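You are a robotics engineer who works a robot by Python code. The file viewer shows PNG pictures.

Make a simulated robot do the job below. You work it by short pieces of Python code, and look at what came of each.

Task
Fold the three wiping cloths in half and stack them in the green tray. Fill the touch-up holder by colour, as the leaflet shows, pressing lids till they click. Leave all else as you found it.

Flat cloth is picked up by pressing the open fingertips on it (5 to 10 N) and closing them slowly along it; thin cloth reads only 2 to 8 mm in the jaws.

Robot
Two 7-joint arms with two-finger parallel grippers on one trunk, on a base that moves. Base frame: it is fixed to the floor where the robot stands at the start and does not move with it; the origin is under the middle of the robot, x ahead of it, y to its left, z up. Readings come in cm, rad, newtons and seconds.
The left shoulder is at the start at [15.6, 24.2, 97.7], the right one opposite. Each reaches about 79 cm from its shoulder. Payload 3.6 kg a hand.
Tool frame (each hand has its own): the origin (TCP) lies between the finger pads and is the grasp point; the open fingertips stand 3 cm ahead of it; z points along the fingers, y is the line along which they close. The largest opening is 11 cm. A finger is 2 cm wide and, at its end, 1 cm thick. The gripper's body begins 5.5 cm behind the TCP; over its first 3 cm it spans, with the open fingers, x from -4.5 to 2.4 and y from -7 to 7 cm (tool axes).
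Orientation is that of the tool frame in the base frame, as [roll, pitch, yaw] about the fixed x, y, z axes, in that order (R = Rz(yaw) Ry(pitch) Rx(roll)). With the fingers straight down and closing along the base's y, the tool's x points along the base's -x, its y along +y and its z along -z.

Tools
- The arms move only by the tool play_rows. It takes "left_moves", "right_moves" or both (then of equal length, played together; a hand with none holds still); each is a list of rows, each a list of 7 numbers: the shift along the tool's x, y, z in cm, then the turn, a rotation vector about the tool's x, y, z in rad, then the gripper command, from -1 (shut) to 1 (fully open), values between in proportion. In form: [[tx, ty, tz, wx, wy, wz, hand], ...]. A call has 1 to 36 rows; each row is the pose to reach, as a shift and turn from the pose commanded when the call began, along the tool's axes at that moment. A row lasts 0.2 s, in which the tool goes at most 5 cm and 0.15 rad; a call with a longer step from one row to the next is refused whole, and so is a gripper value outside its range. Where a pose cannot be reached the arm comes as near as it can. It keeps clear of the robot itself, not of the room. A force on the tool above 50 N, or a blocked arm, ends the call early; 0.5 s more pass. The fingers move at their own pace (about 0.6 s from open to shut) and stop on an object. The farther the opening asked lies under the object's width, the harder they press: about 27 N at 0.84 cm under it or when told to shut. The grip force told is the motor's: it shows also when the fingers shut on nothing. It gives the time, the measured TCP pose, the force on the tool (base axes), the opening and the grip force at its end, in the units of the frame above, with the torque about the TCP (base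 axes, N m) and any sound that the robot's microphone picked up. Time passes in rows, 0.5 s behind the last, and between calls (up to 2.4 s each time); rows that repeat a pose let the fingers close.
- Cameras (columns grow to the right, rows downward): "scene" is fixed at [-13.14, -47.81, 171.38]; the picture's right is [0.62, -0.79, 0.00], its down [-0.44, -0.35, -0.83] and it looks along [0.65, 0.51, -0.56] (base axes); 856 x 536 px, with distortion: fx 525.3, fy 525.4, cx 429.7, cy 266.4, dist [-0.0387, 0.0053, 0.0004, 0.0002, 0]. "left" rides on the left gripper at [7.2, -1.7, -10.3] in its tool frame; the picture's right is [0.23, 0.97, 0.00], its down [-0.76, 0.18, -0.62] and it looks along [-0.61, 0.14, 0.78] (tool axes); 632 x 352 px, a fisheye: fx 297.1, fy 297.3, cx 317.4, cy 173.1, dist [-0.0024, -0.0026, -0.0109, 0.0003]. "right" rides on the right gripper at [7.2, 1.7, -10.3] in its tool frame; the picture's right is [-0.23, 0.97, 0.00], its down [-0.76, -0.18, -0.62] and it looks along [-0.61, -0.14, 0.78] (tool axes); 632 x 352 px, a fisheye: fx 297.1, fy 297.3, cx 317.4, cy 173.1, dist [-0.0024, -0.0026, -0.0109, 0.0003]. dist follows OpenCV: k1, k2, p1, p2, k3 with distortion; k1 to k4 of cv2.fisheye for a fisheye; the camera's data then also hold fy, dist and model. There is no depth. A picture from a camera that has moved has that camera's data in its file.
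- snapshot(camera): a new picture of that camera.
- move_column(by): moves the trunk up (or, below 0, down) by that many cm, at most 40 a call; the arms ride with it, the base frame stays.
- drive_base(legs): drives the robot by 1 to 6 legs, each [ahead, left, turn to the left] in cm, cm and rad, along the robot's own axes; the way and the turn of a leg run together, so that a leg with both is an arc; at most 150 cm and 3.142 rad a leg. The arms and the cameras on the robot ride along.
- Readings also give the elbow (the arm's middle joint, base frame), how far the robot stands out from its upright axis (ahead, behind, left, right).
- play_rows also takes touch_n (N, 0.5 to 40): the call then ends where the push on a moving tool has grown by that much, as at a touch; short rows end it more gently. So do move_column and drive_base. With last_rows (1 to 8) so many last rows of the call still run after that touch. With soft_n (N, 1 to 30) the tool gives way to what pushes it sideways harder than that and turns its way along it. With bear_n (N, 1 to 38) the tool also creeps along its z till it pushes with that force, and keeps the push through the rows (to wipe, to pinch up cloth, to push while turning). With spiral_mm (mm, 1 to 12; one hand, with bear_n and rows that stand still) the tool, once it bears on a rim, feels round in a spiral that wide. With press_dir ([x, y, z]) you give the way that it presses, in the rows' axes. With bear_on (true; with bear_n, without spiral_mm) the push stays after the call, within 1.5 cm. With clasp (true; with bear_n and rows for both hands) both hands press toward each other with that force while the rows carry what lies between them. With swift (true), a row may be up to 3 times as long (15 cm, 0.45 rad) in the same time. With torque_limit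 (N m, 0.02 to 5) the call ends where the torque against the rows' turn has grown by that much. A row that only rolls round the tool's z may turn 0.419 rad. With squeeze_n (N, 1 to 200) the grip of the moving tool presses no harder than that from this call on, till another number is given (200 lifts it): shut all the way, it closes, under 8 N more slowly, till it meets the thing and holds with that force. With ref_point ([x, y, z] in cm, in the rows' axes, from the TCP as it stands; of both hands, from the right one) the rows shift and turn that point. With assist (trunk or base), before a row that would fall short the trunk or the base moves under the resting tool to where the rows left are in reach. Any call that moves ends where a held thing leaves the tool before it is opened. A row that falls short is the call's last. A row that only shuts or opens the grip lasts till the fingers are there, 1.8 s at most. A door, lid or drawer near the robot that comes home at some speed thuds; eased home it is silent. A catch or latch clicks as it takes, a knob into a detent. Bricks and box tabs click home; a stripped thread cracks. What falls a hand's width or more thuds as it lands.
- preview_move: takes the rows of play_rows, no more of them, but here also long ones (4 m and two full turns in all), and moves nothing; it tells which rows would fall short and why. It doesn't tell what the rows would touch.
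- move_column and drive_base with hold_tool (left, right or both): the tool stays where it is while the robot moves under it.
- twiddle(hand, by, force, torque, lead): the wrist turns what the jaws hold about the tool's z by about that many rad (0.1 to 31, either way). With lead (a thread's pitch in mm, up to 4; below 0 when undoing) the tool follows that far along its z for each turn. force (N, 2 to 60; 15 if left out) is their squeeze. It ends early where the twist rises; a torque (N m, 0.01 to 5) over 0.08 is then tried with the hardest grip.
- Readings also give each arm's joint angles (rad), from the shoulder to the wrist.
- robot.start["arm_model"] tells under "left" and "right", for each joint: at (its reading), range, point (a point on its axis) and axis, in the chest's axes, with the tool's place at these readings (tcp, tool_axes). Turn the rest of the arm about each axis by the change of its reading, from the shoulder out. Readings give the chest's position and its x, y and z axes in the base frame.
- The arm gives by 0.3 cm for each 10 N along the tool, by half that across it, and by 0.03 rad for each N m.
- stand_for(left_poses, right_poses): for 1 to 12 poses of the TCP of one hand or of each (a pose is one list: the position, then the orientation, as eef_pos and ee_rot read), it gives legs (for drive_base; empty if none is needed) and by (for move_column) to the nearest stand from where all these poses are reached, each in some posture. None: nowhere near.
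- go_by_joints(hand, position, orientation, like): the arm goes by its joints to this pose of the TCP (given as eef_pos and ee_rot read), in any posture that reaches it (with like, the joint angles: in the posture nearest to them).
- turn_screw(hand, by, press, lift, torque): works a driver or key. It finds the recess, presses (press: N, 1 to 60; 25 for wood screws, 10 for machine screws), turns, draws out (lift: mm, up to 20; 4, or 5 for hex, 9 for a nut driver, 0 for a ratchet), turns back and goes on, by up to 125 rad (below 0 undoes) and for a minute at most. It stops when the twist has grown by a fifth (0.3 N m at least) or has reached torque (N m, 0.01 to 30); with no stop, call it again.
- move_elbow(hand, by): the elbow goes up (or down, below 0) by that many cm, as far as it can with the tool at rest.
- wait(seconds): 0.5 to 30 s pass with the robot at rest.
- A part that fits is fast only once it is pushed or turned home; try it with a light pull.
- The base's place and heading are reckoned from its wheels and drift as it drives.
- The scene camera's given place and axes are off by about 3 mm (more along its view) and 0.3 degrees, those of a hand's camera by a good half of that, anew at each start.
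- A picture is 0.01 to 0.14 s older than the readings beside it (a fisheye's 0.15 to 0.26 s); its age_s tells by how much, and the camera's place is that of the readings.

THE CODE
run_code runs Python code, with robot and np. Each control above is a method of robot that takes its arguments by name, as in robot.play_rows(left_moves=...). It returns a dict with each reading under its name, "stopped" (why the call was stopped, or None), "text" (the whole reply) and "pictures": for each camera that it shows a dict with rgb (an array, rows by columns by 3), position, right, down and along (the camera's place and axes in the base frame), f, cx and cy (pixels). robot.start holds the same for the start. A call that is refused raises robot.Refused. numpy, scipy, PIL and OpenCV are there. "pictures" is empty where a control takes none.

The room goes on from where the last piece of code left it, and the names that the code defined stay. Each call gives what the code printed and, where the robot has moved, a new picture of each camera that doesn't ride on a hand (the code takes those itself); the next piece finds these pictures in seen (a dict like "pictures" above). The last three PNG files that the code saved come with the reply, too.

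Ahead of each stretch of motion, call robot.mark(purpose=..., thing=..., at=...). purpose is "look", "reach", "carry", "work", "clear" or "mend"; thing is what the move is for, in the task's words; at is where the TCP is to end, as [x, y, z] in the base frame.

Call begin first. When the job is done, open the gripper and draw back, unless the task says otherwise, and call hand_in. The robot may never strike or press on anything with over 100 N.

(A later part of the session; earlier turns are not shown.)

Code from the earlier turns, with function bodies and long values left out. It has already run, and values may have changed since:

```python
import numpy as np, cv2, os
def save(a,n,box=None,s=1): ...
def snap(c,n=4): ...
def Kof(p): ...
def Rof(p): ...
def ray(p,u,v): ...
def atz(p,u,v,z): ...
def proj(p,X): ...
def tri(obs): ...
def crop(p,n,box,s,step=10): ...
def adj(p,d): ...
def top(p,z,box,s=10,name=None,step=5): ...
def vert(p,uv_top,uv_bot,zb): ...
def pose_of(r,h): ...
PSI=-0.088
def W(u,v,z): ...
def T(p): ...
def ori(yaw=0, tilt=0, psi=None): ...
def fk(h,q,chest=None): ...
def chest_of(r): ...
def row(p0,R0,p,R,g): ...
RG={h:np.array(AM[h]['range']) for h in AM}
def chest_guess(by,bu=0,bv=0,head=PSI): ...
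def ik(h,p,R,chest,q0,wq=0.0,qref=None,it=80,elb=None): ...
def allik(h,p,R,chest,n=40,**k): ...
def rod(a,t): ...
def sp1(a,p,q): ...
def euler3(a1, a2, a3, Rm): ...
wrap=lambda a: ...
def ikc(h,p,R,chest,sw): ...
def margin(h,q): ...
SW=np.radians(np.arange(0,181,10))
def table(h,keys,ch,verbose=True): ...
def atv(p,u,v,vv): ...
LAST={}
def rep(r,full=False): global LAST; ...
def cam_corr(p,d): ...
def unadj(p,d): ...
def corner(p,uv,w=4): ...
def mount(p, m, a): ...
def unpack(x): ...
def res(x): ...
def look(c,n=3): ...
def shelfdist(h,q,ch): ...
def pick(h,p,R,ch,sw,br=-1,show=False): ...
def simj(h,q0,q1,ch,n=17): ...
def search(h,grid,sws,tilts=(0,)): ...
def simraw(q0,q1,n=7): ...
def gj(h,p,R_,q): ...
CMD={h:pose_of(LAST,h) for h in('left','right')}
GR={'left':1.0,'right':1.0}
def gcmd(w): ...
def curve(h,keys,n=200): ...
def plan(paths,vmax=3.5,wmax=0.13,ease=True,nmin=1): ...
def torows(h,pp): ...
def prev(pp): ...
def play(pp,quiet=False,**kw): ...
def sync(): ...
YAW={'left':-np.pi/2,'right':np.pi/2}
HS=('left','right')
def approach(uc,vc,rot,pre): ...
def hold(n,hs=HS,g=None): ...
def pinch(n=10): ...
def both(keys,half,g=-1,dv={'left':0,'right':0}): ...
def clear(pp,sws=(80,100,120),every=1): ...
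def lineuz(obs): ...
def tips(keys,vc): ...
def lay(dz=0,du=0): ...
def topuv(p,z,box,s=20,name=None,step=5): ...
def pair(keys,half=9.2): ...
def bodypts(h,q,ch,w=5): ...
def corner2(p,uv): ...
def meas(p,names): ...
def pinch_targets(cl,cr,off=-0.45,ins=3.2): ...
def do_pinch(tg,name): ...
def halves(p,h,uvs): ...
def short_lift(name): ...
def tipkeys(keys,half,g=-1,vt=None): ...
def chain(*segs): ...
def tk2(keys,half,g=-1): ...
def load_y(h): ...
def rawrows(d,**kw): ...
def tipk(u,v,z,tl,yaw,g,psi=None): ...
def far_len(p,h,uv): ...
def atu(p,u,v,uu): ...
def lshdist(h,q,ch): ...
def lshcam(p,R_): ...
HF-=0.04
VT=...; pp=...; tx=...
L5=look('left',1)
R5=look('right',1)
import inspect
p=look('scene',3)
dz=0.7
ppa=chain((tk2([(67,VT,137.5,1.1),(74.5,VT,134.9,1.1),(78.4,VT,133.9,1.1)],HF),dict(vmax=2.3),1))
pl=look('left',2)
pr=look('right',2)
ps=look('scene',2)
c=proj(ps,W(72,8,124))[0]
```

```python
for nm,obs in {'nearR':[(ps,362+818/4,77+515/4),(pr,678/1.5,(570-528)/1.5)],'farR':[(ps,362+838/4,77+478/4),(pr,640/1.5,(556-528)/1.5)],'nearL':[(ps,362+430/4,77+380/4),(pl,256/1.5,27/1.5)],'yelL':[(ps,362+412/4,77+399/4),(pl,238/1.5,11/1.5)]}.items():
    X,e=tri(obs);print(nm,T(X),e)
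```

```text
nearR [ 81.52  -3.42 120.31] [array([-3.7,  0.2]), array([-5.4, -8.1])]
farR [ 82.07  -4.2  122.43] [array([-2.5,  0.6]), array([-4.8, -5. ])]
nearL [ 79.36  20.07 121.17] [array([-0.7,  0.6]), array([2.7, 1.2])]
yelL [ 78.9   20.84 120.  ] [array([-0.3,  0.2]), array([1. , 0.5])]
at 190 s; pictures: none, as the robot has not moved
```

```python
ppb=plan(tk2([(76.2,VT,130.7+dz,1.05),(73.5,VT,128.7+dz,.95),(70.1,VT,125.5+dz,.8),(67.9,VT,123+dz,.68),(66.8,VT,121.7+dz,.64)],HF),vmax=1.2,wmax=.06)
print(len(ppb['left']),prev(ppb))
r=play(ppb)
pl=look('left',2);pr=look('right',2);ps=look('scene',2)
save(np.vstack([pl['rgb'],pr['rgb']]),'h.png',None,1.5)
c=proj(ps,W(72,8,124))[0];print(c)
save(ps['rgb'],'s.png',(int(c[0]-130),int(c[1]-110),int(c[0]+130),int(c[1]+70)),4)
```

```text
14 every row is in reach
t 194.7 stopped: None
   left joints allow a turn about the tool's z of : [3.316, -2.793]
   right joints allow a turn about the tool's z of : [2.967, -3.316]
  left uvz [ 65.03  17.23 124.81] F [0.2, -0.9, -0.3] w 0.22 g 27.2 q [ 1.69  0.14 -1.06  1.43  1.71 -2.28  0.29] elb [ 43.41  40.58 126.31]
  right uvz [ 65.02  -1.24 124.78] F [-0.5, -1.6, 1.3] w 0.22 g 27.6 q [ 1.7   0.53 -1.1   1.66  1.8  -2.15  0.14] elb [ 40.72 -23.33 126.39]
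[492.29 187.71]
at 195 s; pictures: scene, h.png, s.png
```

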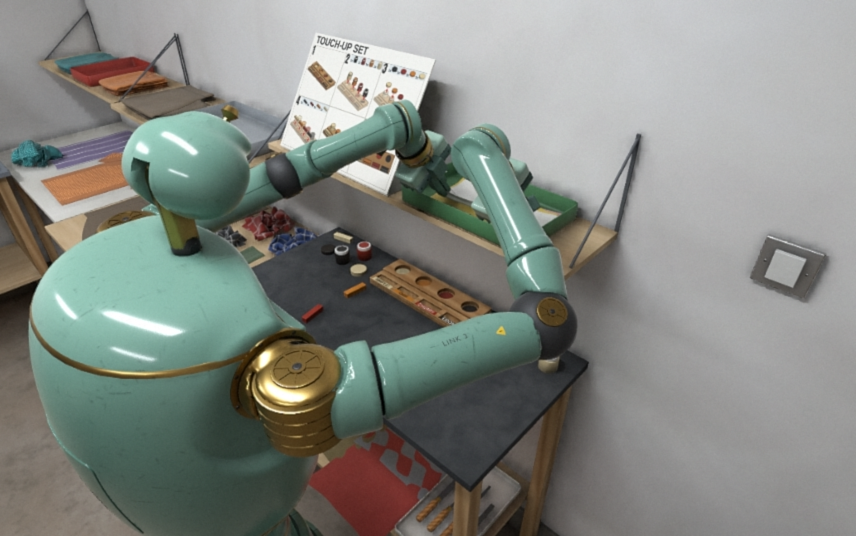

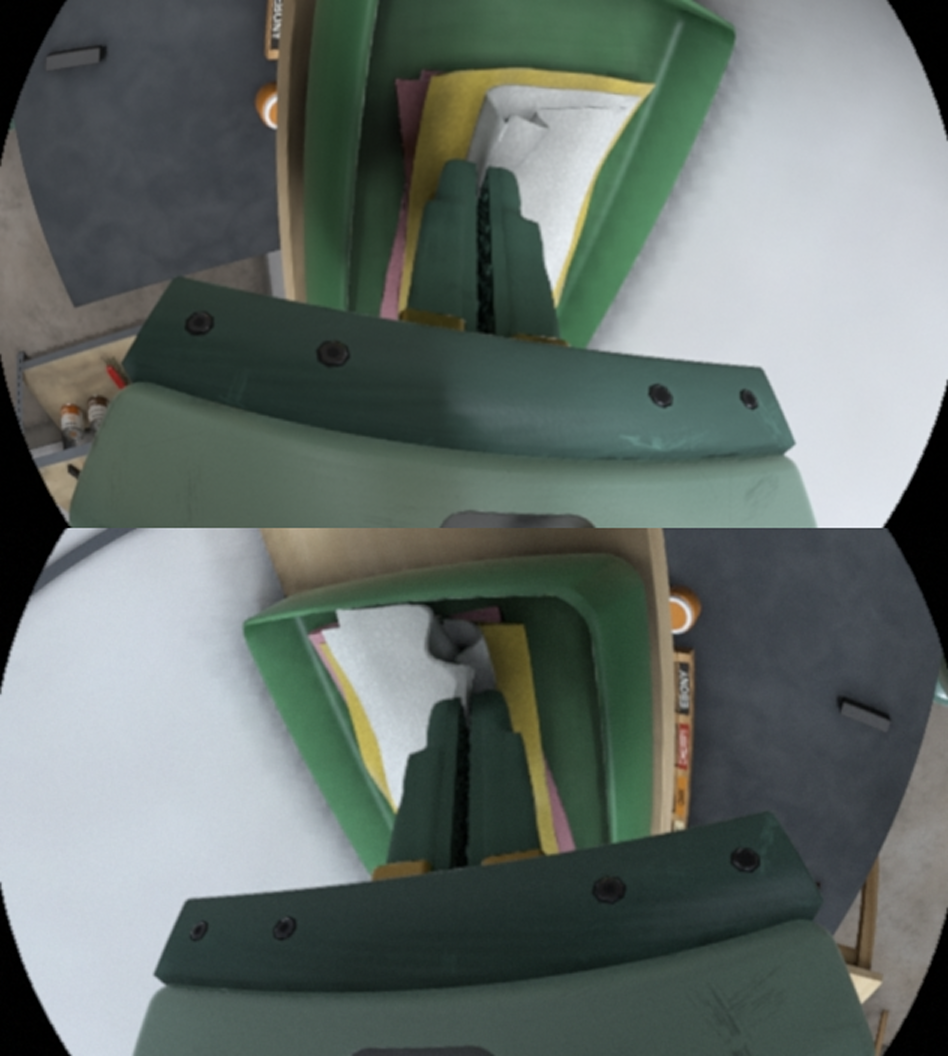

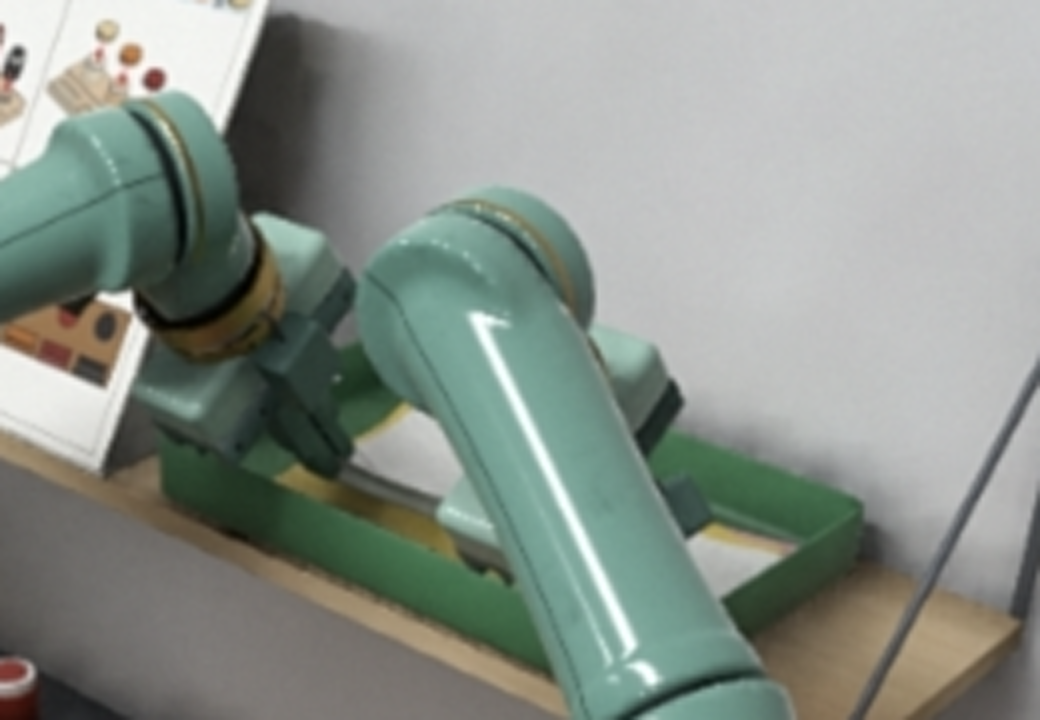

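```python
pl=look('left',4);pr=look('right',4)
crop(pl,'a.png',(250,20,470,220),5,20);crop(pr,'b.png',(180,20,400,220),5,20)
```

```text
at 195 s; pictures: a.png, b.png
```

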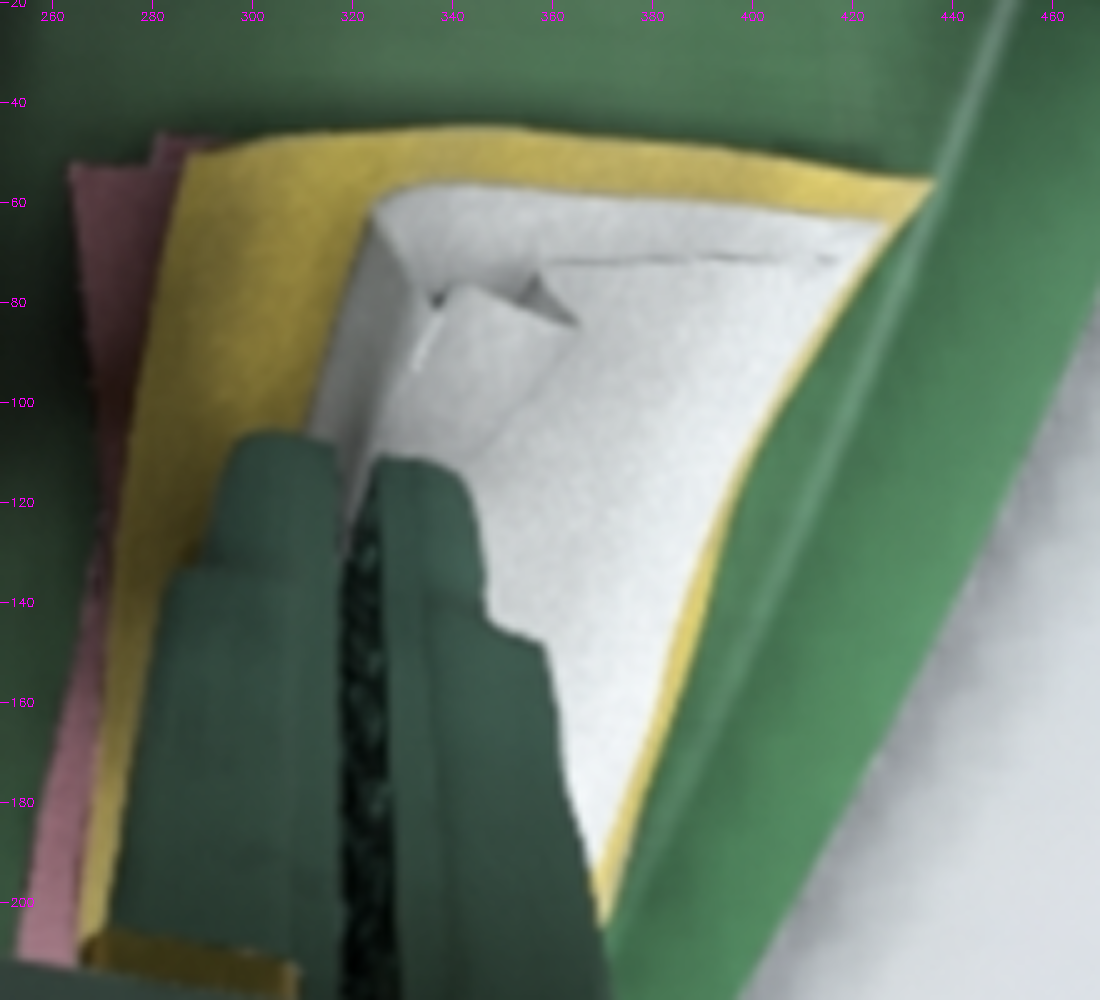

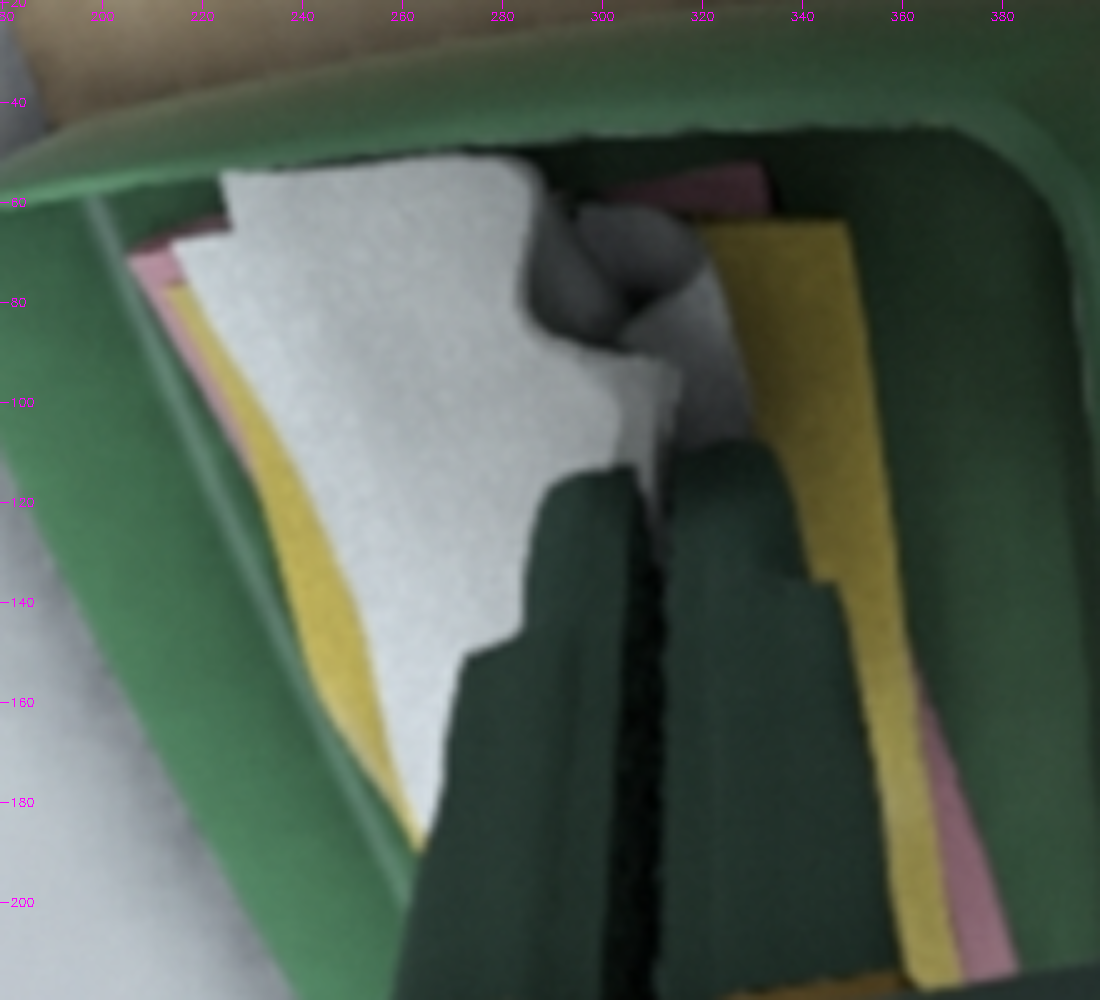

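```python
for nm,p,x,y in [('lowL',pl,426.5,63.5),('upL',pl,417,71.5),('upL mid',pl,358,73),('lowL near',pl,324,61),('yelL',pl,437,55),('lowR',pr,214,68),('upR',pr,223.5,54),('upR mid',pr,282,51),('lowR near',pr,312,61)]:
    print(nm,[T(atz(p,x,y,z)) for z in (120.5,121.2,122)])
```

```text
lowL [array([ 78.13,  20.23, 120.5 ]), array([ 76.88,  20.49, 121.2 ]), array([ 75.45,  20.79, 122.  ])]
upL [array([ 77.21,  19.5 , 120.5 ]), array([ 76.02,  19.8 , 121.2 ]), array([ 74.66,  20.15, 122.  ])]
upL mid [array([ 70.81,  19.27, 120.5 ]), array([ 70.01,  19.59, 121.2 ]), array([ 69.1 ,  19.96, 122.  ])]
lowL near [array([ 67.93,  20.02, 120.5 ]), array([ 67.3 ,  20.29, 121.2 ]), array([ 66.59,  20.6 , 122.  ])]
yelL [array([ 79.22,  21.07, 120.5 ]), array([ 77.9 ,  21.28, 121.2 ]), array([ 76.4 ,  21.52, 122.  ])]
lowR [array([ 77.77,  -3.73, 120.5 ]), array([ 76.54,  -4.01, 121.2 ]), array([ 75.15,  -4.34, 122.  ])]
upR [array([ 75.77,  -4.78, 120.5 ]), array([ 74.67,  -5.  , 121.2 ]), array([ 73.41,  -5.26, 122.  ])]
upR mid [array([ 69.86,  -4.6 , 120.5 ]), array([ 69.12,  -4.83, 121.2 ]), array([ 68.26,  -5.1 , 122.  ])]
lowR near [array([ 67.84,  -3.94, 120.5 ]), array([ 67.21,  -4.21, 121.2 ]), array([ 66.5 ,  -4.52, 122.  ])]
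at 195 s; pictures: none, as the robot has not moved
```

```python
robot.mark(purpose='work',thing='white wiping cloth',at=[float(x) for x in W(66.6,VT+.6,124.6)])
pp=plan({'left':[tipk(68.1,VT+HF+.6,122.2,.66,YAW['left'],-1)],'right':[tipk(68.7,VT-HF+.6,122.2,.66,YAW['right'],-1)]},vmax=.6,wmax=.05)
print(len(pp['left']))
r=play(pp)
pl=look('left',4);pr=look('right',4)
crop(pl,'a.png',(250,20,470,220),5,20);crop(pr,'b.png',(180,20,400,220),5,20)
```

```text
5
t 196.3 stopped: None
   left joints allow a turn about the tool's z of : [3.142, -2.793]
   right joints allow a turn about the tool's z of : [2.967, -3.142]
  left uvz [ 66.28  17.83 124.53] F [-0.2, -1.7, -0.1] w 0.22 g 27.4 q [ 1.67  0.15 -1.05  1.41  1.64 -2.23  0.22] elb [ 43.5   40.78 125.62]
  right uvz [ 66.87  -0.63 124.56] F [-0.5, -1.1, 1.1] w 0.22 g 26.9 q [ 1.69  0.49 -1.09  1.58  1.73 -2.11  0.07] elb [ 41.29 -22.06 126.  ]
at 196 s; pictures: scene, a.png, b.png
```

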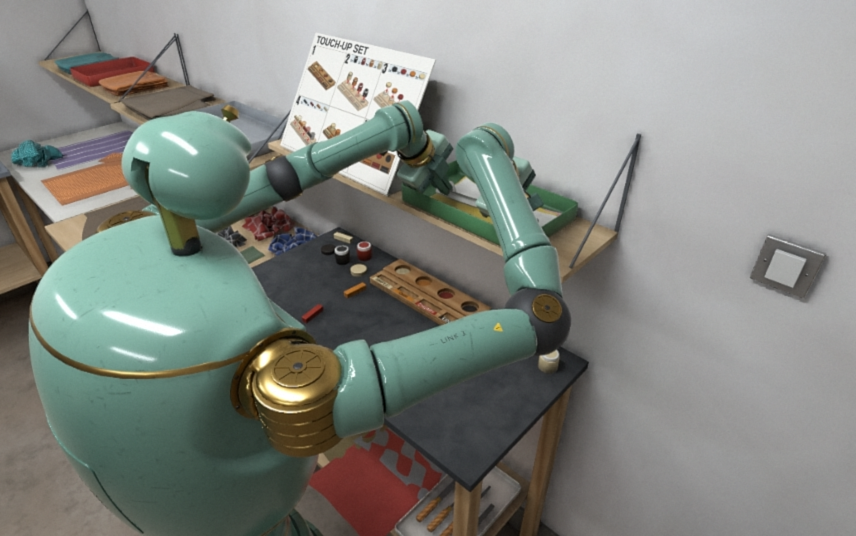

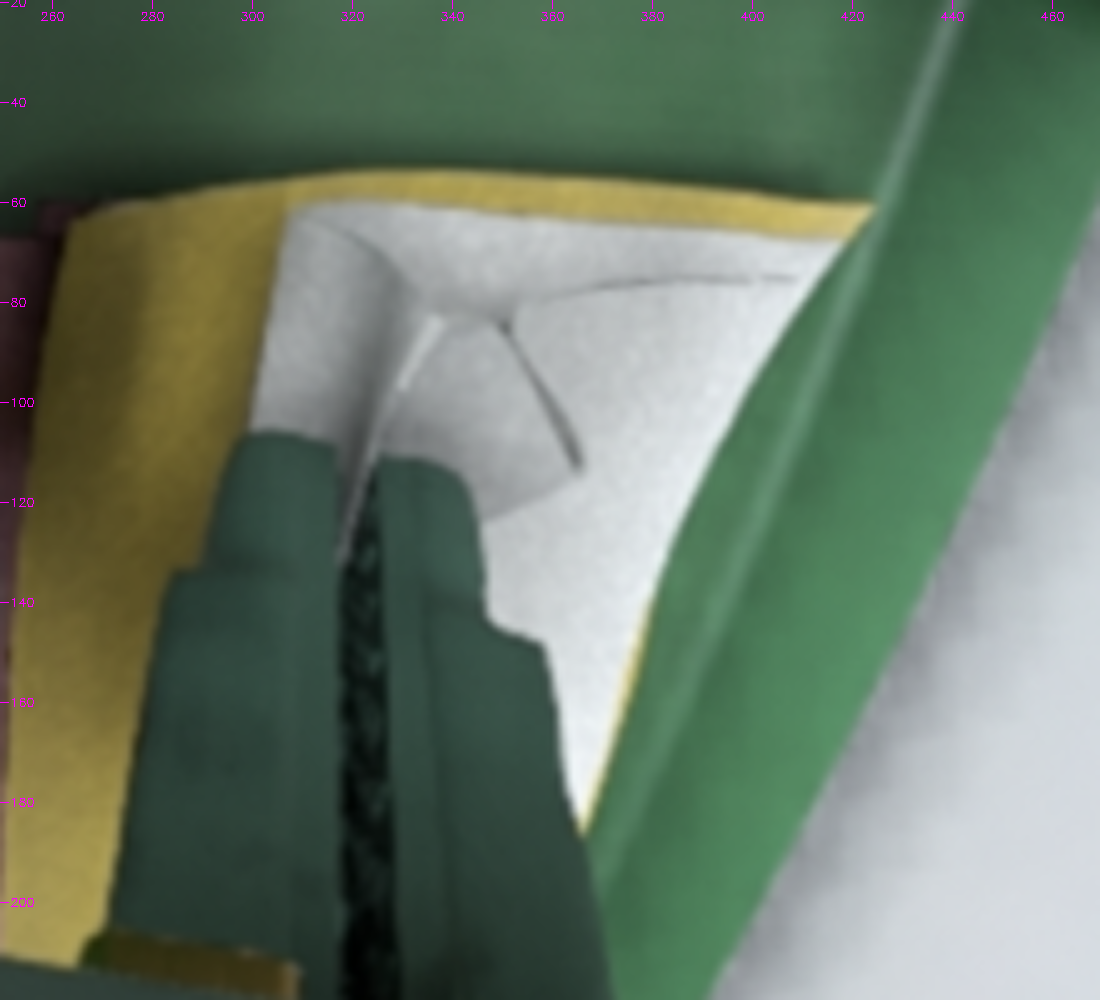

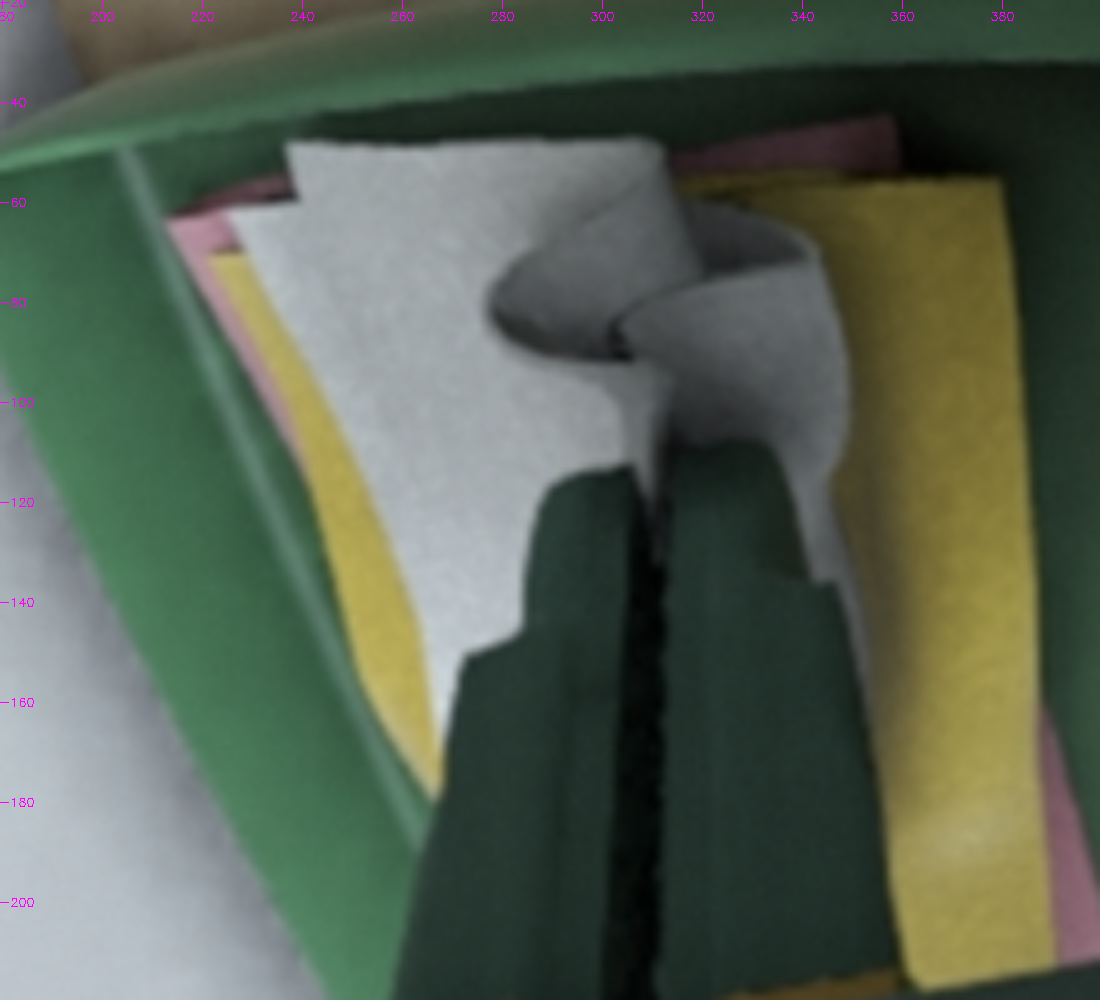

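```python
for nm,p,x,y in [('lowL',pl,419,67.5),('upL',pl,410,76),('lowL near',pl,307,61),('yelL',pl,425,60),('lowR',pr,224,62),('upR',pr,236.5,48.5),('upR mid',pr,310,48),('lowR near',pr,340,68),('yelR',pr,221.5,70.5)]:
    print(nm,[T(atz(p,x,y,z)) for z in (120.5,121.2)])
ps=look('scene',4)
c=proj(ps,W(72,8,124))[0]
crop(ps,'s.png',(int(c[0]-70),int(c[1]-40),int(c[0]+90),int(c[1]+60)),7,10)
```

```text
lowL [array([ 78.7,  20.4, 120.5]), array([ 77.43,  20.7 , 121.2 ])]
upL [array([ 77.89,  19.66, 120.5 ]), array([ 76.67,  20.01, 121.2 ])]
lowL near [array([ 67.98,  20.71, 120.5 ]), array([ 67.39,  20.99, 121.2 ])]
yelL [array([ 79.16,  21.06, 120.5 ]), array([ 77.86,  21.32, 121.2 ])]
lowR [array([ 77.81,  -3.59, 120.5 ]), array([ 76.66,  -3.86, 121.2 ])]
upR [array([ 75.74,  -4.5 , 120.5 ]), array([ 74.72,  -4.71, 121.2 ])]
upR mid [array([ 69.49,  -4.18, 120.5 ]), array([ 68.85,  -4.41, 121.2 ])]
lowR near [array([ 67.87,  -3.08, 120.5 ]), array([ 67.34,  -3.38, 121.2 ])]
yelR [array([ 78.58,  -2.91, 120.5 ]), array([ 77.38,  -3.23, 121.2 ])]
at 196 s; pictures: s.png
```

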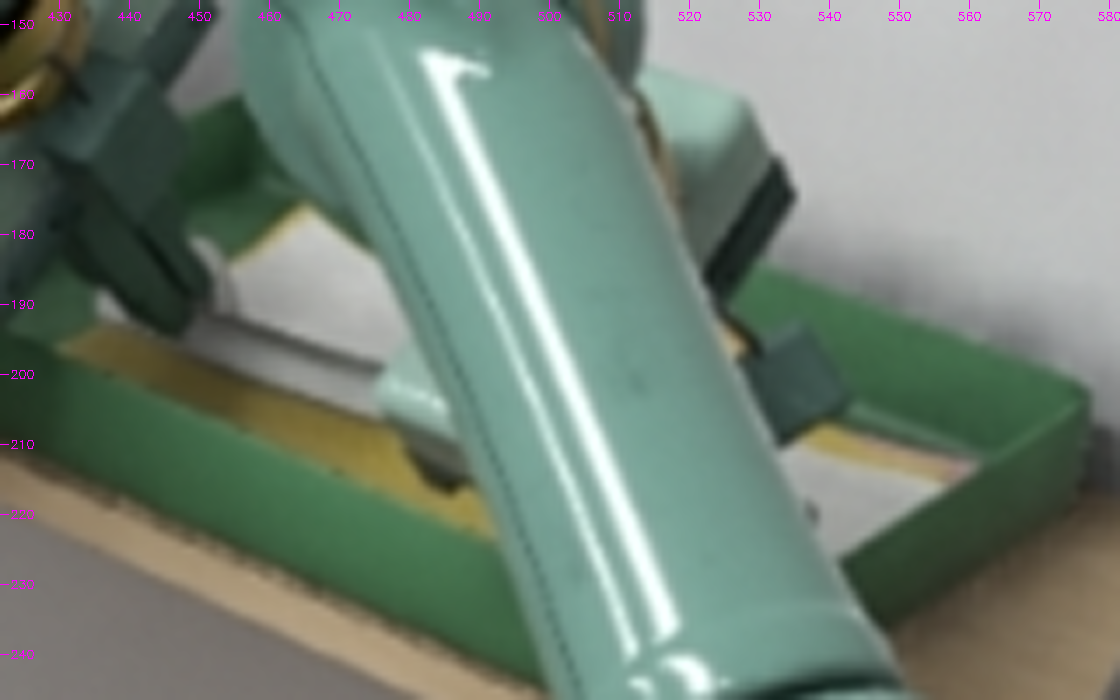

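```python
robot.mark(purpose='clear',thing='white wiping cloth',at=[float(x) for x in W(63.3,VT+.6,131.5)])
g=gcmd(2.0); a=hold(1,g=g); GR.update(left=g,right=g)
V2=VT+.6
b=plan(tk2([(66.7,V2,122.4,.48),(65.2,V2,122.7,.3),(64.8,V2,125.5,.35),(65,V2,129,.6)],HF,g=g),vmax=1.3,wmax=.08)
pp={h:a[h]+b[h] for h in HS}
print(len(pp['left']),prev(pp))
r=play(pp)
pl=look('left',4);pr=look('right',4);ps=look('scene',4)
crop(pl,'a.png',(220,20,470,240),4,20);crop(pr,'b.png',(160,20,410,240),4,20)
crop(ps,'s.png',(int(c[0]-100),int(c[1]-40),int(c[0]+90),int(c[1]+60)),6,10)
```

```text
12 every row is in reach
t 204.0 stopped: None
   left joints allow a turn about the tool's z of : [3.491, -3.491]
   right joints allow a turn about the tool's z of : [3.491, -3.491]
  left uvz [ 63.37  17.84 131.43] F [0.4, 0.1, -0.1] w 2.02 g 0.0 q [ 1.86  0.13 -1.05  1.33  1.96 -2.41  0.35] elb [ 42.65  39.98 131.51]
  right uvz [ 63.32  -0.61 131.5 ] F [-0.5, -2.3, 0.8] w 2.02 g 0.0 q [ 1.89  0.48 -1.11  1.55  2.05 -2.29  0.21] elb [ 40.48 -21.93 131.59]
at 204 s; pictures: scene, a.png, b.png, s.png
```

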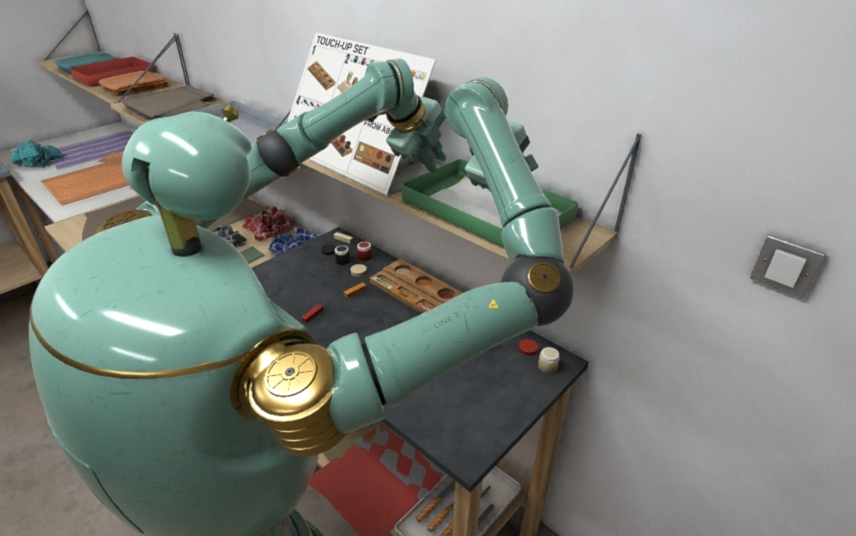

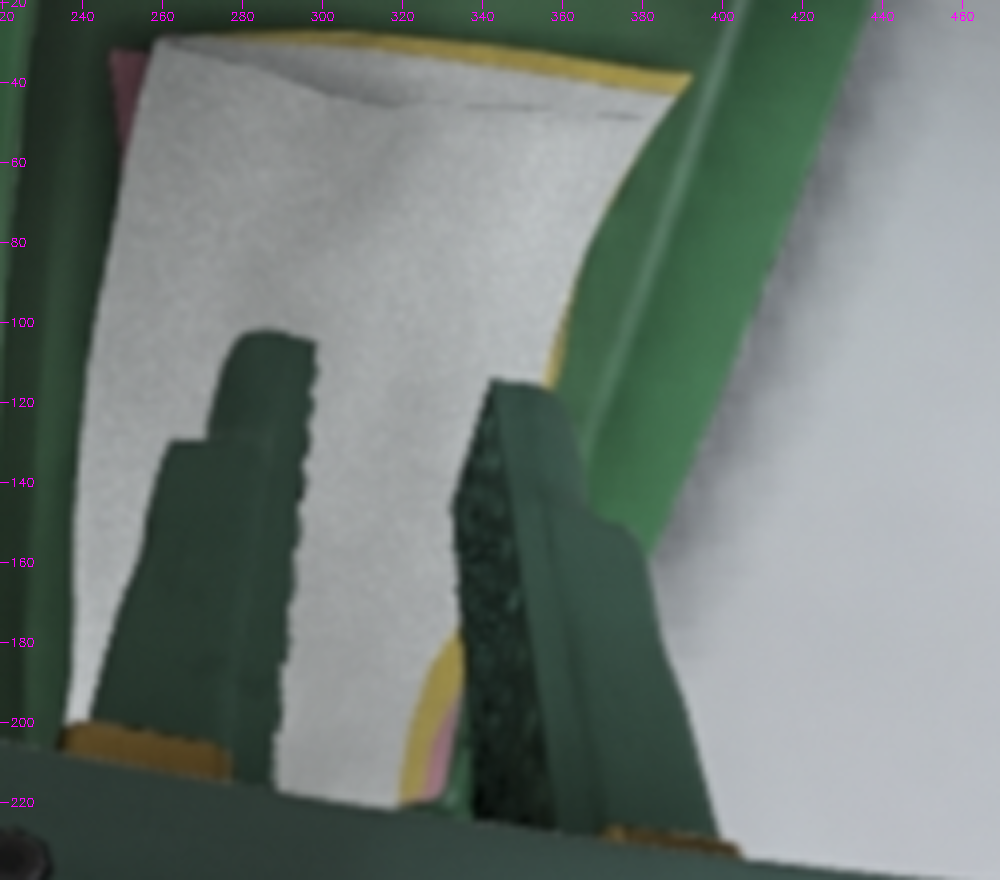

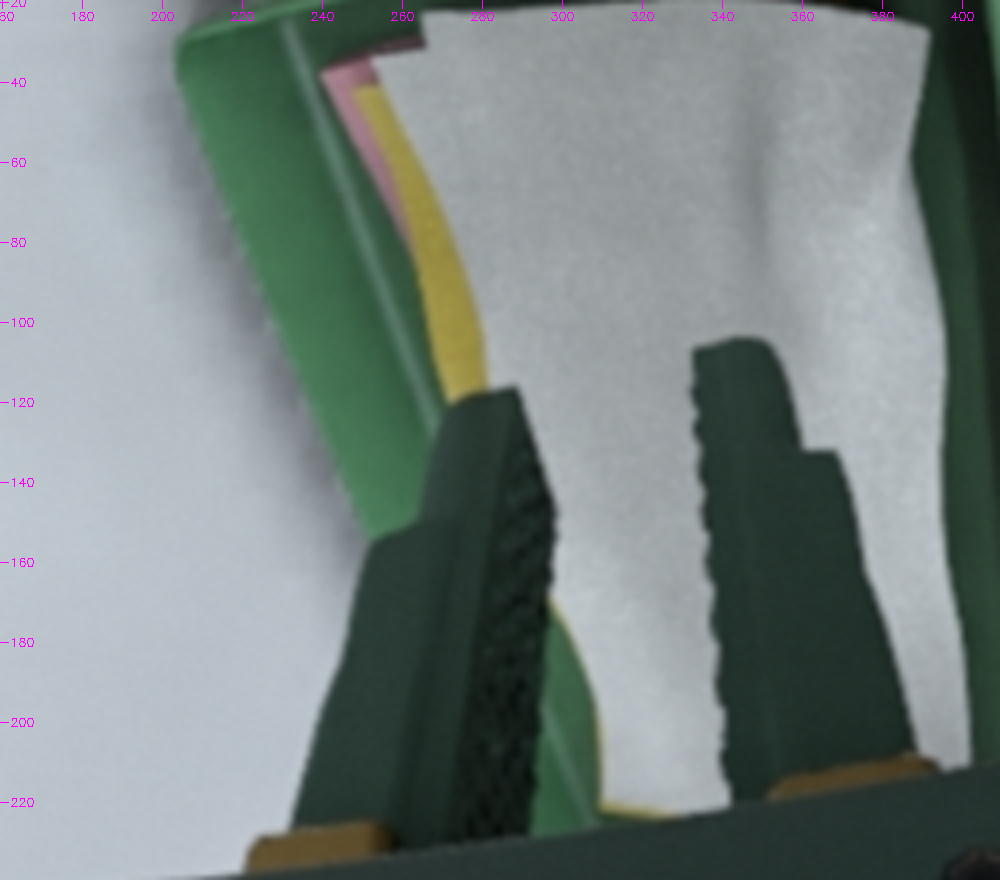

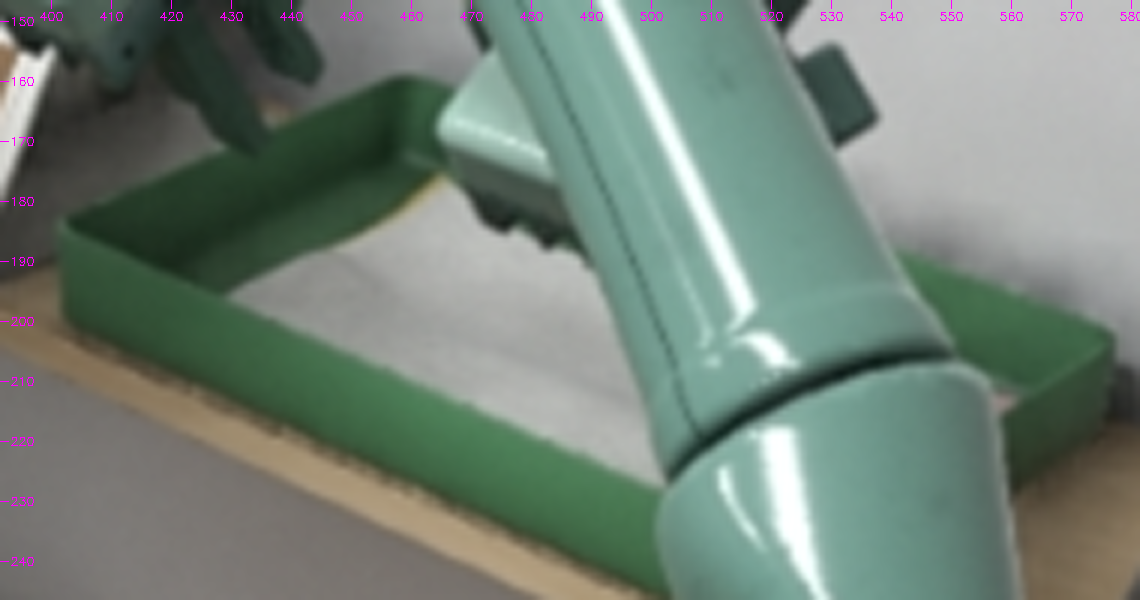

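```python
for nm,p,x,y in [('lowL',pl,388.5,43),('upL',pl,382,49),('foldL',pl,258,29),('yelL',pl,392.5,38),('lowR',pr,252,33.5),('upR',pr,264.5,23),('foldR',pr,392,27),('yelR',pr,248,41)]:
    print(nm,[T(atz(p,x,y,z)) for z in (120,120.6,121.2)])
A=topuv(pl,120.6,(58,84,-9,27),25);B=topuv(pr,120.6,(58,84,-9,27),25)
print(type(A))
save(np.vstack([np.array(A),np.array(B)]),'a.png')
```

```text
lowL [array([ 79.02,  20.32, 120.  ]), array([ 78.3 ,  20.47, 120.6 ]), array([ 77.57,  20.63, 121.2 ])]
upL [array([ 78.38,  19.61, 120.  ]), array([ 77.68,  19.78, 120.6 ]), array([ 76.98,  19.96, 121.2 ])]
foldL [array([ 65.34,  20.46, 120.  ]), array([ 65.05,  20.61, 120.6 ]), array([ 64.77,  20.76, 121.2 ])]
yelL [array([ 79.35,  20.9 , 120.  ]), array([ 78.62,  21.04, 120.6 ]), array([ 77.88,  21.17, 121.2 ])]
lowR [array([ 77.98,  -3.79, 120.  ]), array([ 77.29,  -3.92, 120.6 ]), array([ 76.61,  -4.05, 121.2 ])]
upR [array([ 75.93,  -4.58, 120.  ]), array([ 75.31,  -4.68, 120.6 ]), array([ 74.69,  -4.79, 121.2 ])]
foldR [array([ 64.16,  -3.25, 120.  ]), array([ 63.91,  -3.39, 120.6 ]), array([ 63.66,  -3.54, 121.2 ])]
yelR [array([ 78.89,  -3.1 , 120.  ]), array([ 78.17,  -3.25, 120.6 ]), array([ 77.46,  -3.4 , 121.2 ])]
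<class 'numpy.ndarray'>
at 204 s; pictures: a.png
```

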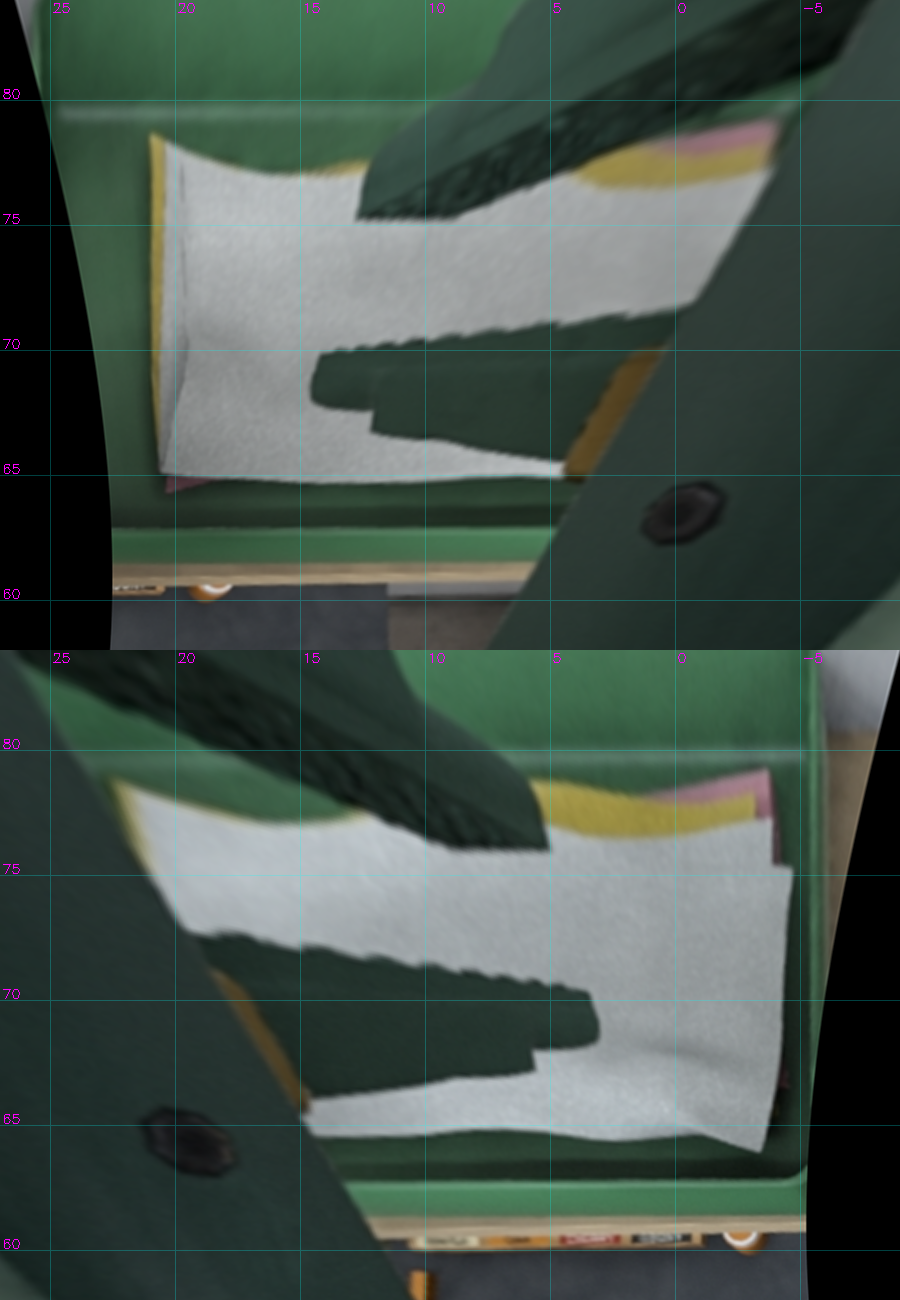

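```python
rep(LAST,True);print(RG['left'].round(2).T, SW if 'SW' in globals() else None)
print({k:robot.start[k] for k in ['stands out','chest position','trunk travel left (down, up)']})
def K(u,v,z,h,tl=.6,dpsi=0): return tipk(u,v,z,tl,2*YAW[h],0,PSI+dpsi)[:2]
KR=[('pot_c',73.8,-10,86.6),('pot_o',69,5.6,86.6),('lid_o',76.6,5,85),('lid_r',75.6,-3.4,85),('hole_c',76.2,39.85,88),('hole_o',76.2,31.7,88),('hole_r',76.4,23.6,89)]
KL=[('pot_r',75.3,55,86.6),('pot_k',69.3,58,86.6),('lid_c',68.9,50.5,85),('lid_k',69.7,65.5,85),('stick_c',78,67,85),('hole_k',76.5,15.5,88),('hole_r',76.4,23.6,88),('hole_c',76.2,39.85,89)]
for by,bu in ((0,7),(5,7),(0,10)):
    ch=chest_guess(by,bu,27.5);print('by',by,'bu',bu)
    table('right',[(n,*K(u,v,z,'right')) for n,u,v,z in KR],ch)
    table('left',[(n,*K(u,v,z,'left')) for n,u,v,z in KL],ch)
```

```text
t 204.0 stopped: None
   left joints allow a turn about the tool's z of : [3.491, -3.491]
   right joints allow a turn about the tool's z of : [3.491, -3.491]
  left uvz [ 63.37  17.84 131.43] F [0.4, 0.1, -0.1] w 2.02 g 0.0 q [ 1.86  0.13 -1.05  1.33  1.96 -2.41  0.35] elb [ 42.65  39.98 131.51]
  right uvz [ 63.32  -0.61 131.5 ] F [-0.5, -2.3, 0.8] w 2.02 g 0.0 q [ 1.89  0.48 -1.11  1.55  2.05 -2.29  0.21] elb [ 40.48 -21.93 131.59]
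   {'robot x, y, heading': [8.24, 13.78, -0.079], 'stands out': [60.0, 32.0, 33.0, 44.0], 'chest position': [11.7, 13.32, 124.33], 'chest axes': [[0.9914, -0.0818, -0.1019], [0.0822, 0.9966, 0.0], [0.1015, -0.0084, 0.9948]], 'trunk travel left (down, up)': [-35.8, 40.5]}
[[-1.15 -0.4  -2.57  0.03 -2.86 -2.86 -3.  ]
 [ 2.97  2.57  2.57  2.51  2.86  2.86  3.  ]] [0.   0.17 0.35 0.52 0.7  0.87 1.05 1.22 1.4  1.57 1.75 1.92 2.09 2.27 2.44 2.62 2.79 2.97 3.14]
{'stands out': [52.0, 29.0, 57.0, 60.0], 'chest position': [13.78, 0.01, 98.42], 'trunk travel left (down, up)': [-9.8, 66.5]}
by 0 bu 7
pot_c                  ..1357777731.......  |  ..1...135631.......  |  
pot_o                  .....244444310.....  |  .......0234310.....  |  
lid_o                  00134677776531.....  |  00120..0245531.....  |  
lid_r                  .023566666531......  |  .020..0235531......  |  
hole_c                 .....00111111100...  |  .....0..01111100...  |  
hole_o                 ..0122334444433210.  |  ..0120..0244433210.  |  
hole_r                 00012456666643210..  |  000120..024643210..  |  
pot_r                  ..02466666531......  |  ..02...135531......  |  
pot_k                  ....24444431.......  |  ......023431.......  |  
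lid_c                  ....0333333320.....  |  ....0..0233320.....  |  
lid_k                  ..025555552........  |  ..00..13452........  |  
stick_c                3356788887520......  |  330..01357520......  |  
hole_k                 .....00111111100...  |  .....0..01111100...  |  
hole_r                 ..0122344444433210.  |  ..0120..0244433210.  |  
hole_c                 ...0235788654210...  |  ...02...13554210...  |  
by 5 bu 7
pot_c                  3456777777520......  |  331...1345520......  |  
pot_o                  ..013444444420.....  |  ..011...134420.....  |  
lid_o                  34567888887531.....  |  3421...0235531.....  |  
lid_r                  4456777777641......  |  431...0134641......  |  
hole_c                 .....0001111000....  |  ........0111000....  |  
hole_o                 .0012233444333210..  |  .0011...024333210..  |  
hole_r                 0123455666665321...  |  01231...02465321...  |  
pot_r                  33456777777420.....  |  3320...1345420.....  |  
pot_k                  .013555555520......  |  .011...124520......  |  
lid_c                  00124444444420.....  |  00120...124420.....  |  
lid_k                  134566666641.......  |  131...124541.......  |  
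stick_c                4556677777631......  |  31...01356631......  |  
hole_k                 .....0001111000....  |  ........0111000....  |  
hole_r                 .0012333444433210..  |  .0011...024433210..  |  
hole_c                 1334567888864210...  |  13331...13464210...  |  
by 0 bu 10
pot_c                  ...245555520.......  |  ...0..135520.......  |  
pot_o                  .....12222221......  |  .....0.022221......  |  
lid_o                  ...13555555420.....  |  ...10..0235420.....  |  
lid_r                  ..02455555520......  |  ..01..0235520......  |  
hole_c                 ....001111211110...  |  ....00...1211110...  |  
hole_o                 ..0123344444433210.  |  ..0122...134433210.  |  
hole_r                 ....0245677543210..  |  ....02..024543210..  |  
pot_r                  ...0355555531......  |  ...00..134531......  |  
pot_k                  ....13333320.......  |  ....0.023320.......  |  
lid_c                  .....22222221......  |  .......022221......  |  
lid_k                  ...14444440........  |  ...0..13440........  |  
stick_c                123567777741.......  |  121...135641.......  |  
hole_k                 ....001112221110...  |  ....00...1221110...  |  
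hole_r                 ..0123344444443210.  |  ..0121...134443210.  |  
hole_c                 .....24666653210...  |  .....0..13553210...  |
at 204 s; pictures: none, as the robot has not moved
```

```python
YP={'left':-np.pi,'right':np.pi}
gp=gcmd(6.2)
def keys1(h):
    y0,y1=YAW[h],YP[h];v0=T(CMD[h][0])[1];v1={'left':42,'right':-7.5}[h]
    return [tipk(58.5,v0+(v1-v0)*.18,129.3,.72,y0+(y1-y0)*.25,GR[h]+(gp-GR[h])*.2),tipk(55,v0+(v1-v0)*.6,125.5,.8,y0+(y1-y0)*.65,GR[h]+(gp-GR[h])*.7),tipk(54.5,v1,117,.75,y1,gp)]
pp=plan({h:keys1(h) for h in HS},vmax=3.5,wmax=.14)
print(len(pp['left']),prev(pp));clear(pp)
ch0=chest_of(LAST)
for h in HS:
    table(h,[(str(i),p,R_) for i,(p,R_,g) in enumerate(pp[h]) if i%3==0 or i==len(pp[h])-1],ch0)
ch=chest_guess(5,7,27.5)
table('left',[('after',*tipk(54.5,55,96,.75,YP['left'],0)[:2])],ch);table('right',[('after',*tipk(54.5,5.6,96,.75,YP['right'],0)[:2])],ch)
```

```text
13 every row is in reach
left [3.5, 4.0, 5.1, 5.9, 6.4, 6.7, 6.0, 5.3, 4.8, 4.9, 5.4, 5.7, 5.8]
right [3.5, 4.0, 5.1, 5.9, 6.5, 6.7, 6.0, 5.4, 4.8, 4.9, 5.3, 5.7, 5.8]
0                      ......135666543210.  |  ........0356543210.  |  
3                      .......146664320...  |  .........2464320...  |  
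6                      .......23333310....  |  ........0333310....  |  
9                      ......22222210.....  |  .......0222210.....  |  
12                     .....1111111.......  |  .......11111.......  |  
0                      ......2467754310...  |  ........24654310...  |  
3                      .......35554210....  |  ........1454210....  |  
6                      .......3333320.....  |  ........133320.....  |  
9                      ......12222220.....  |  ........122220.....  |  
12                     .....011111110.....  |  .....0..111110.....  |  
after                  ...................  |  ...................  |  
after                  ...................  |  ...................  |
at 204 s; pictures: scene
```

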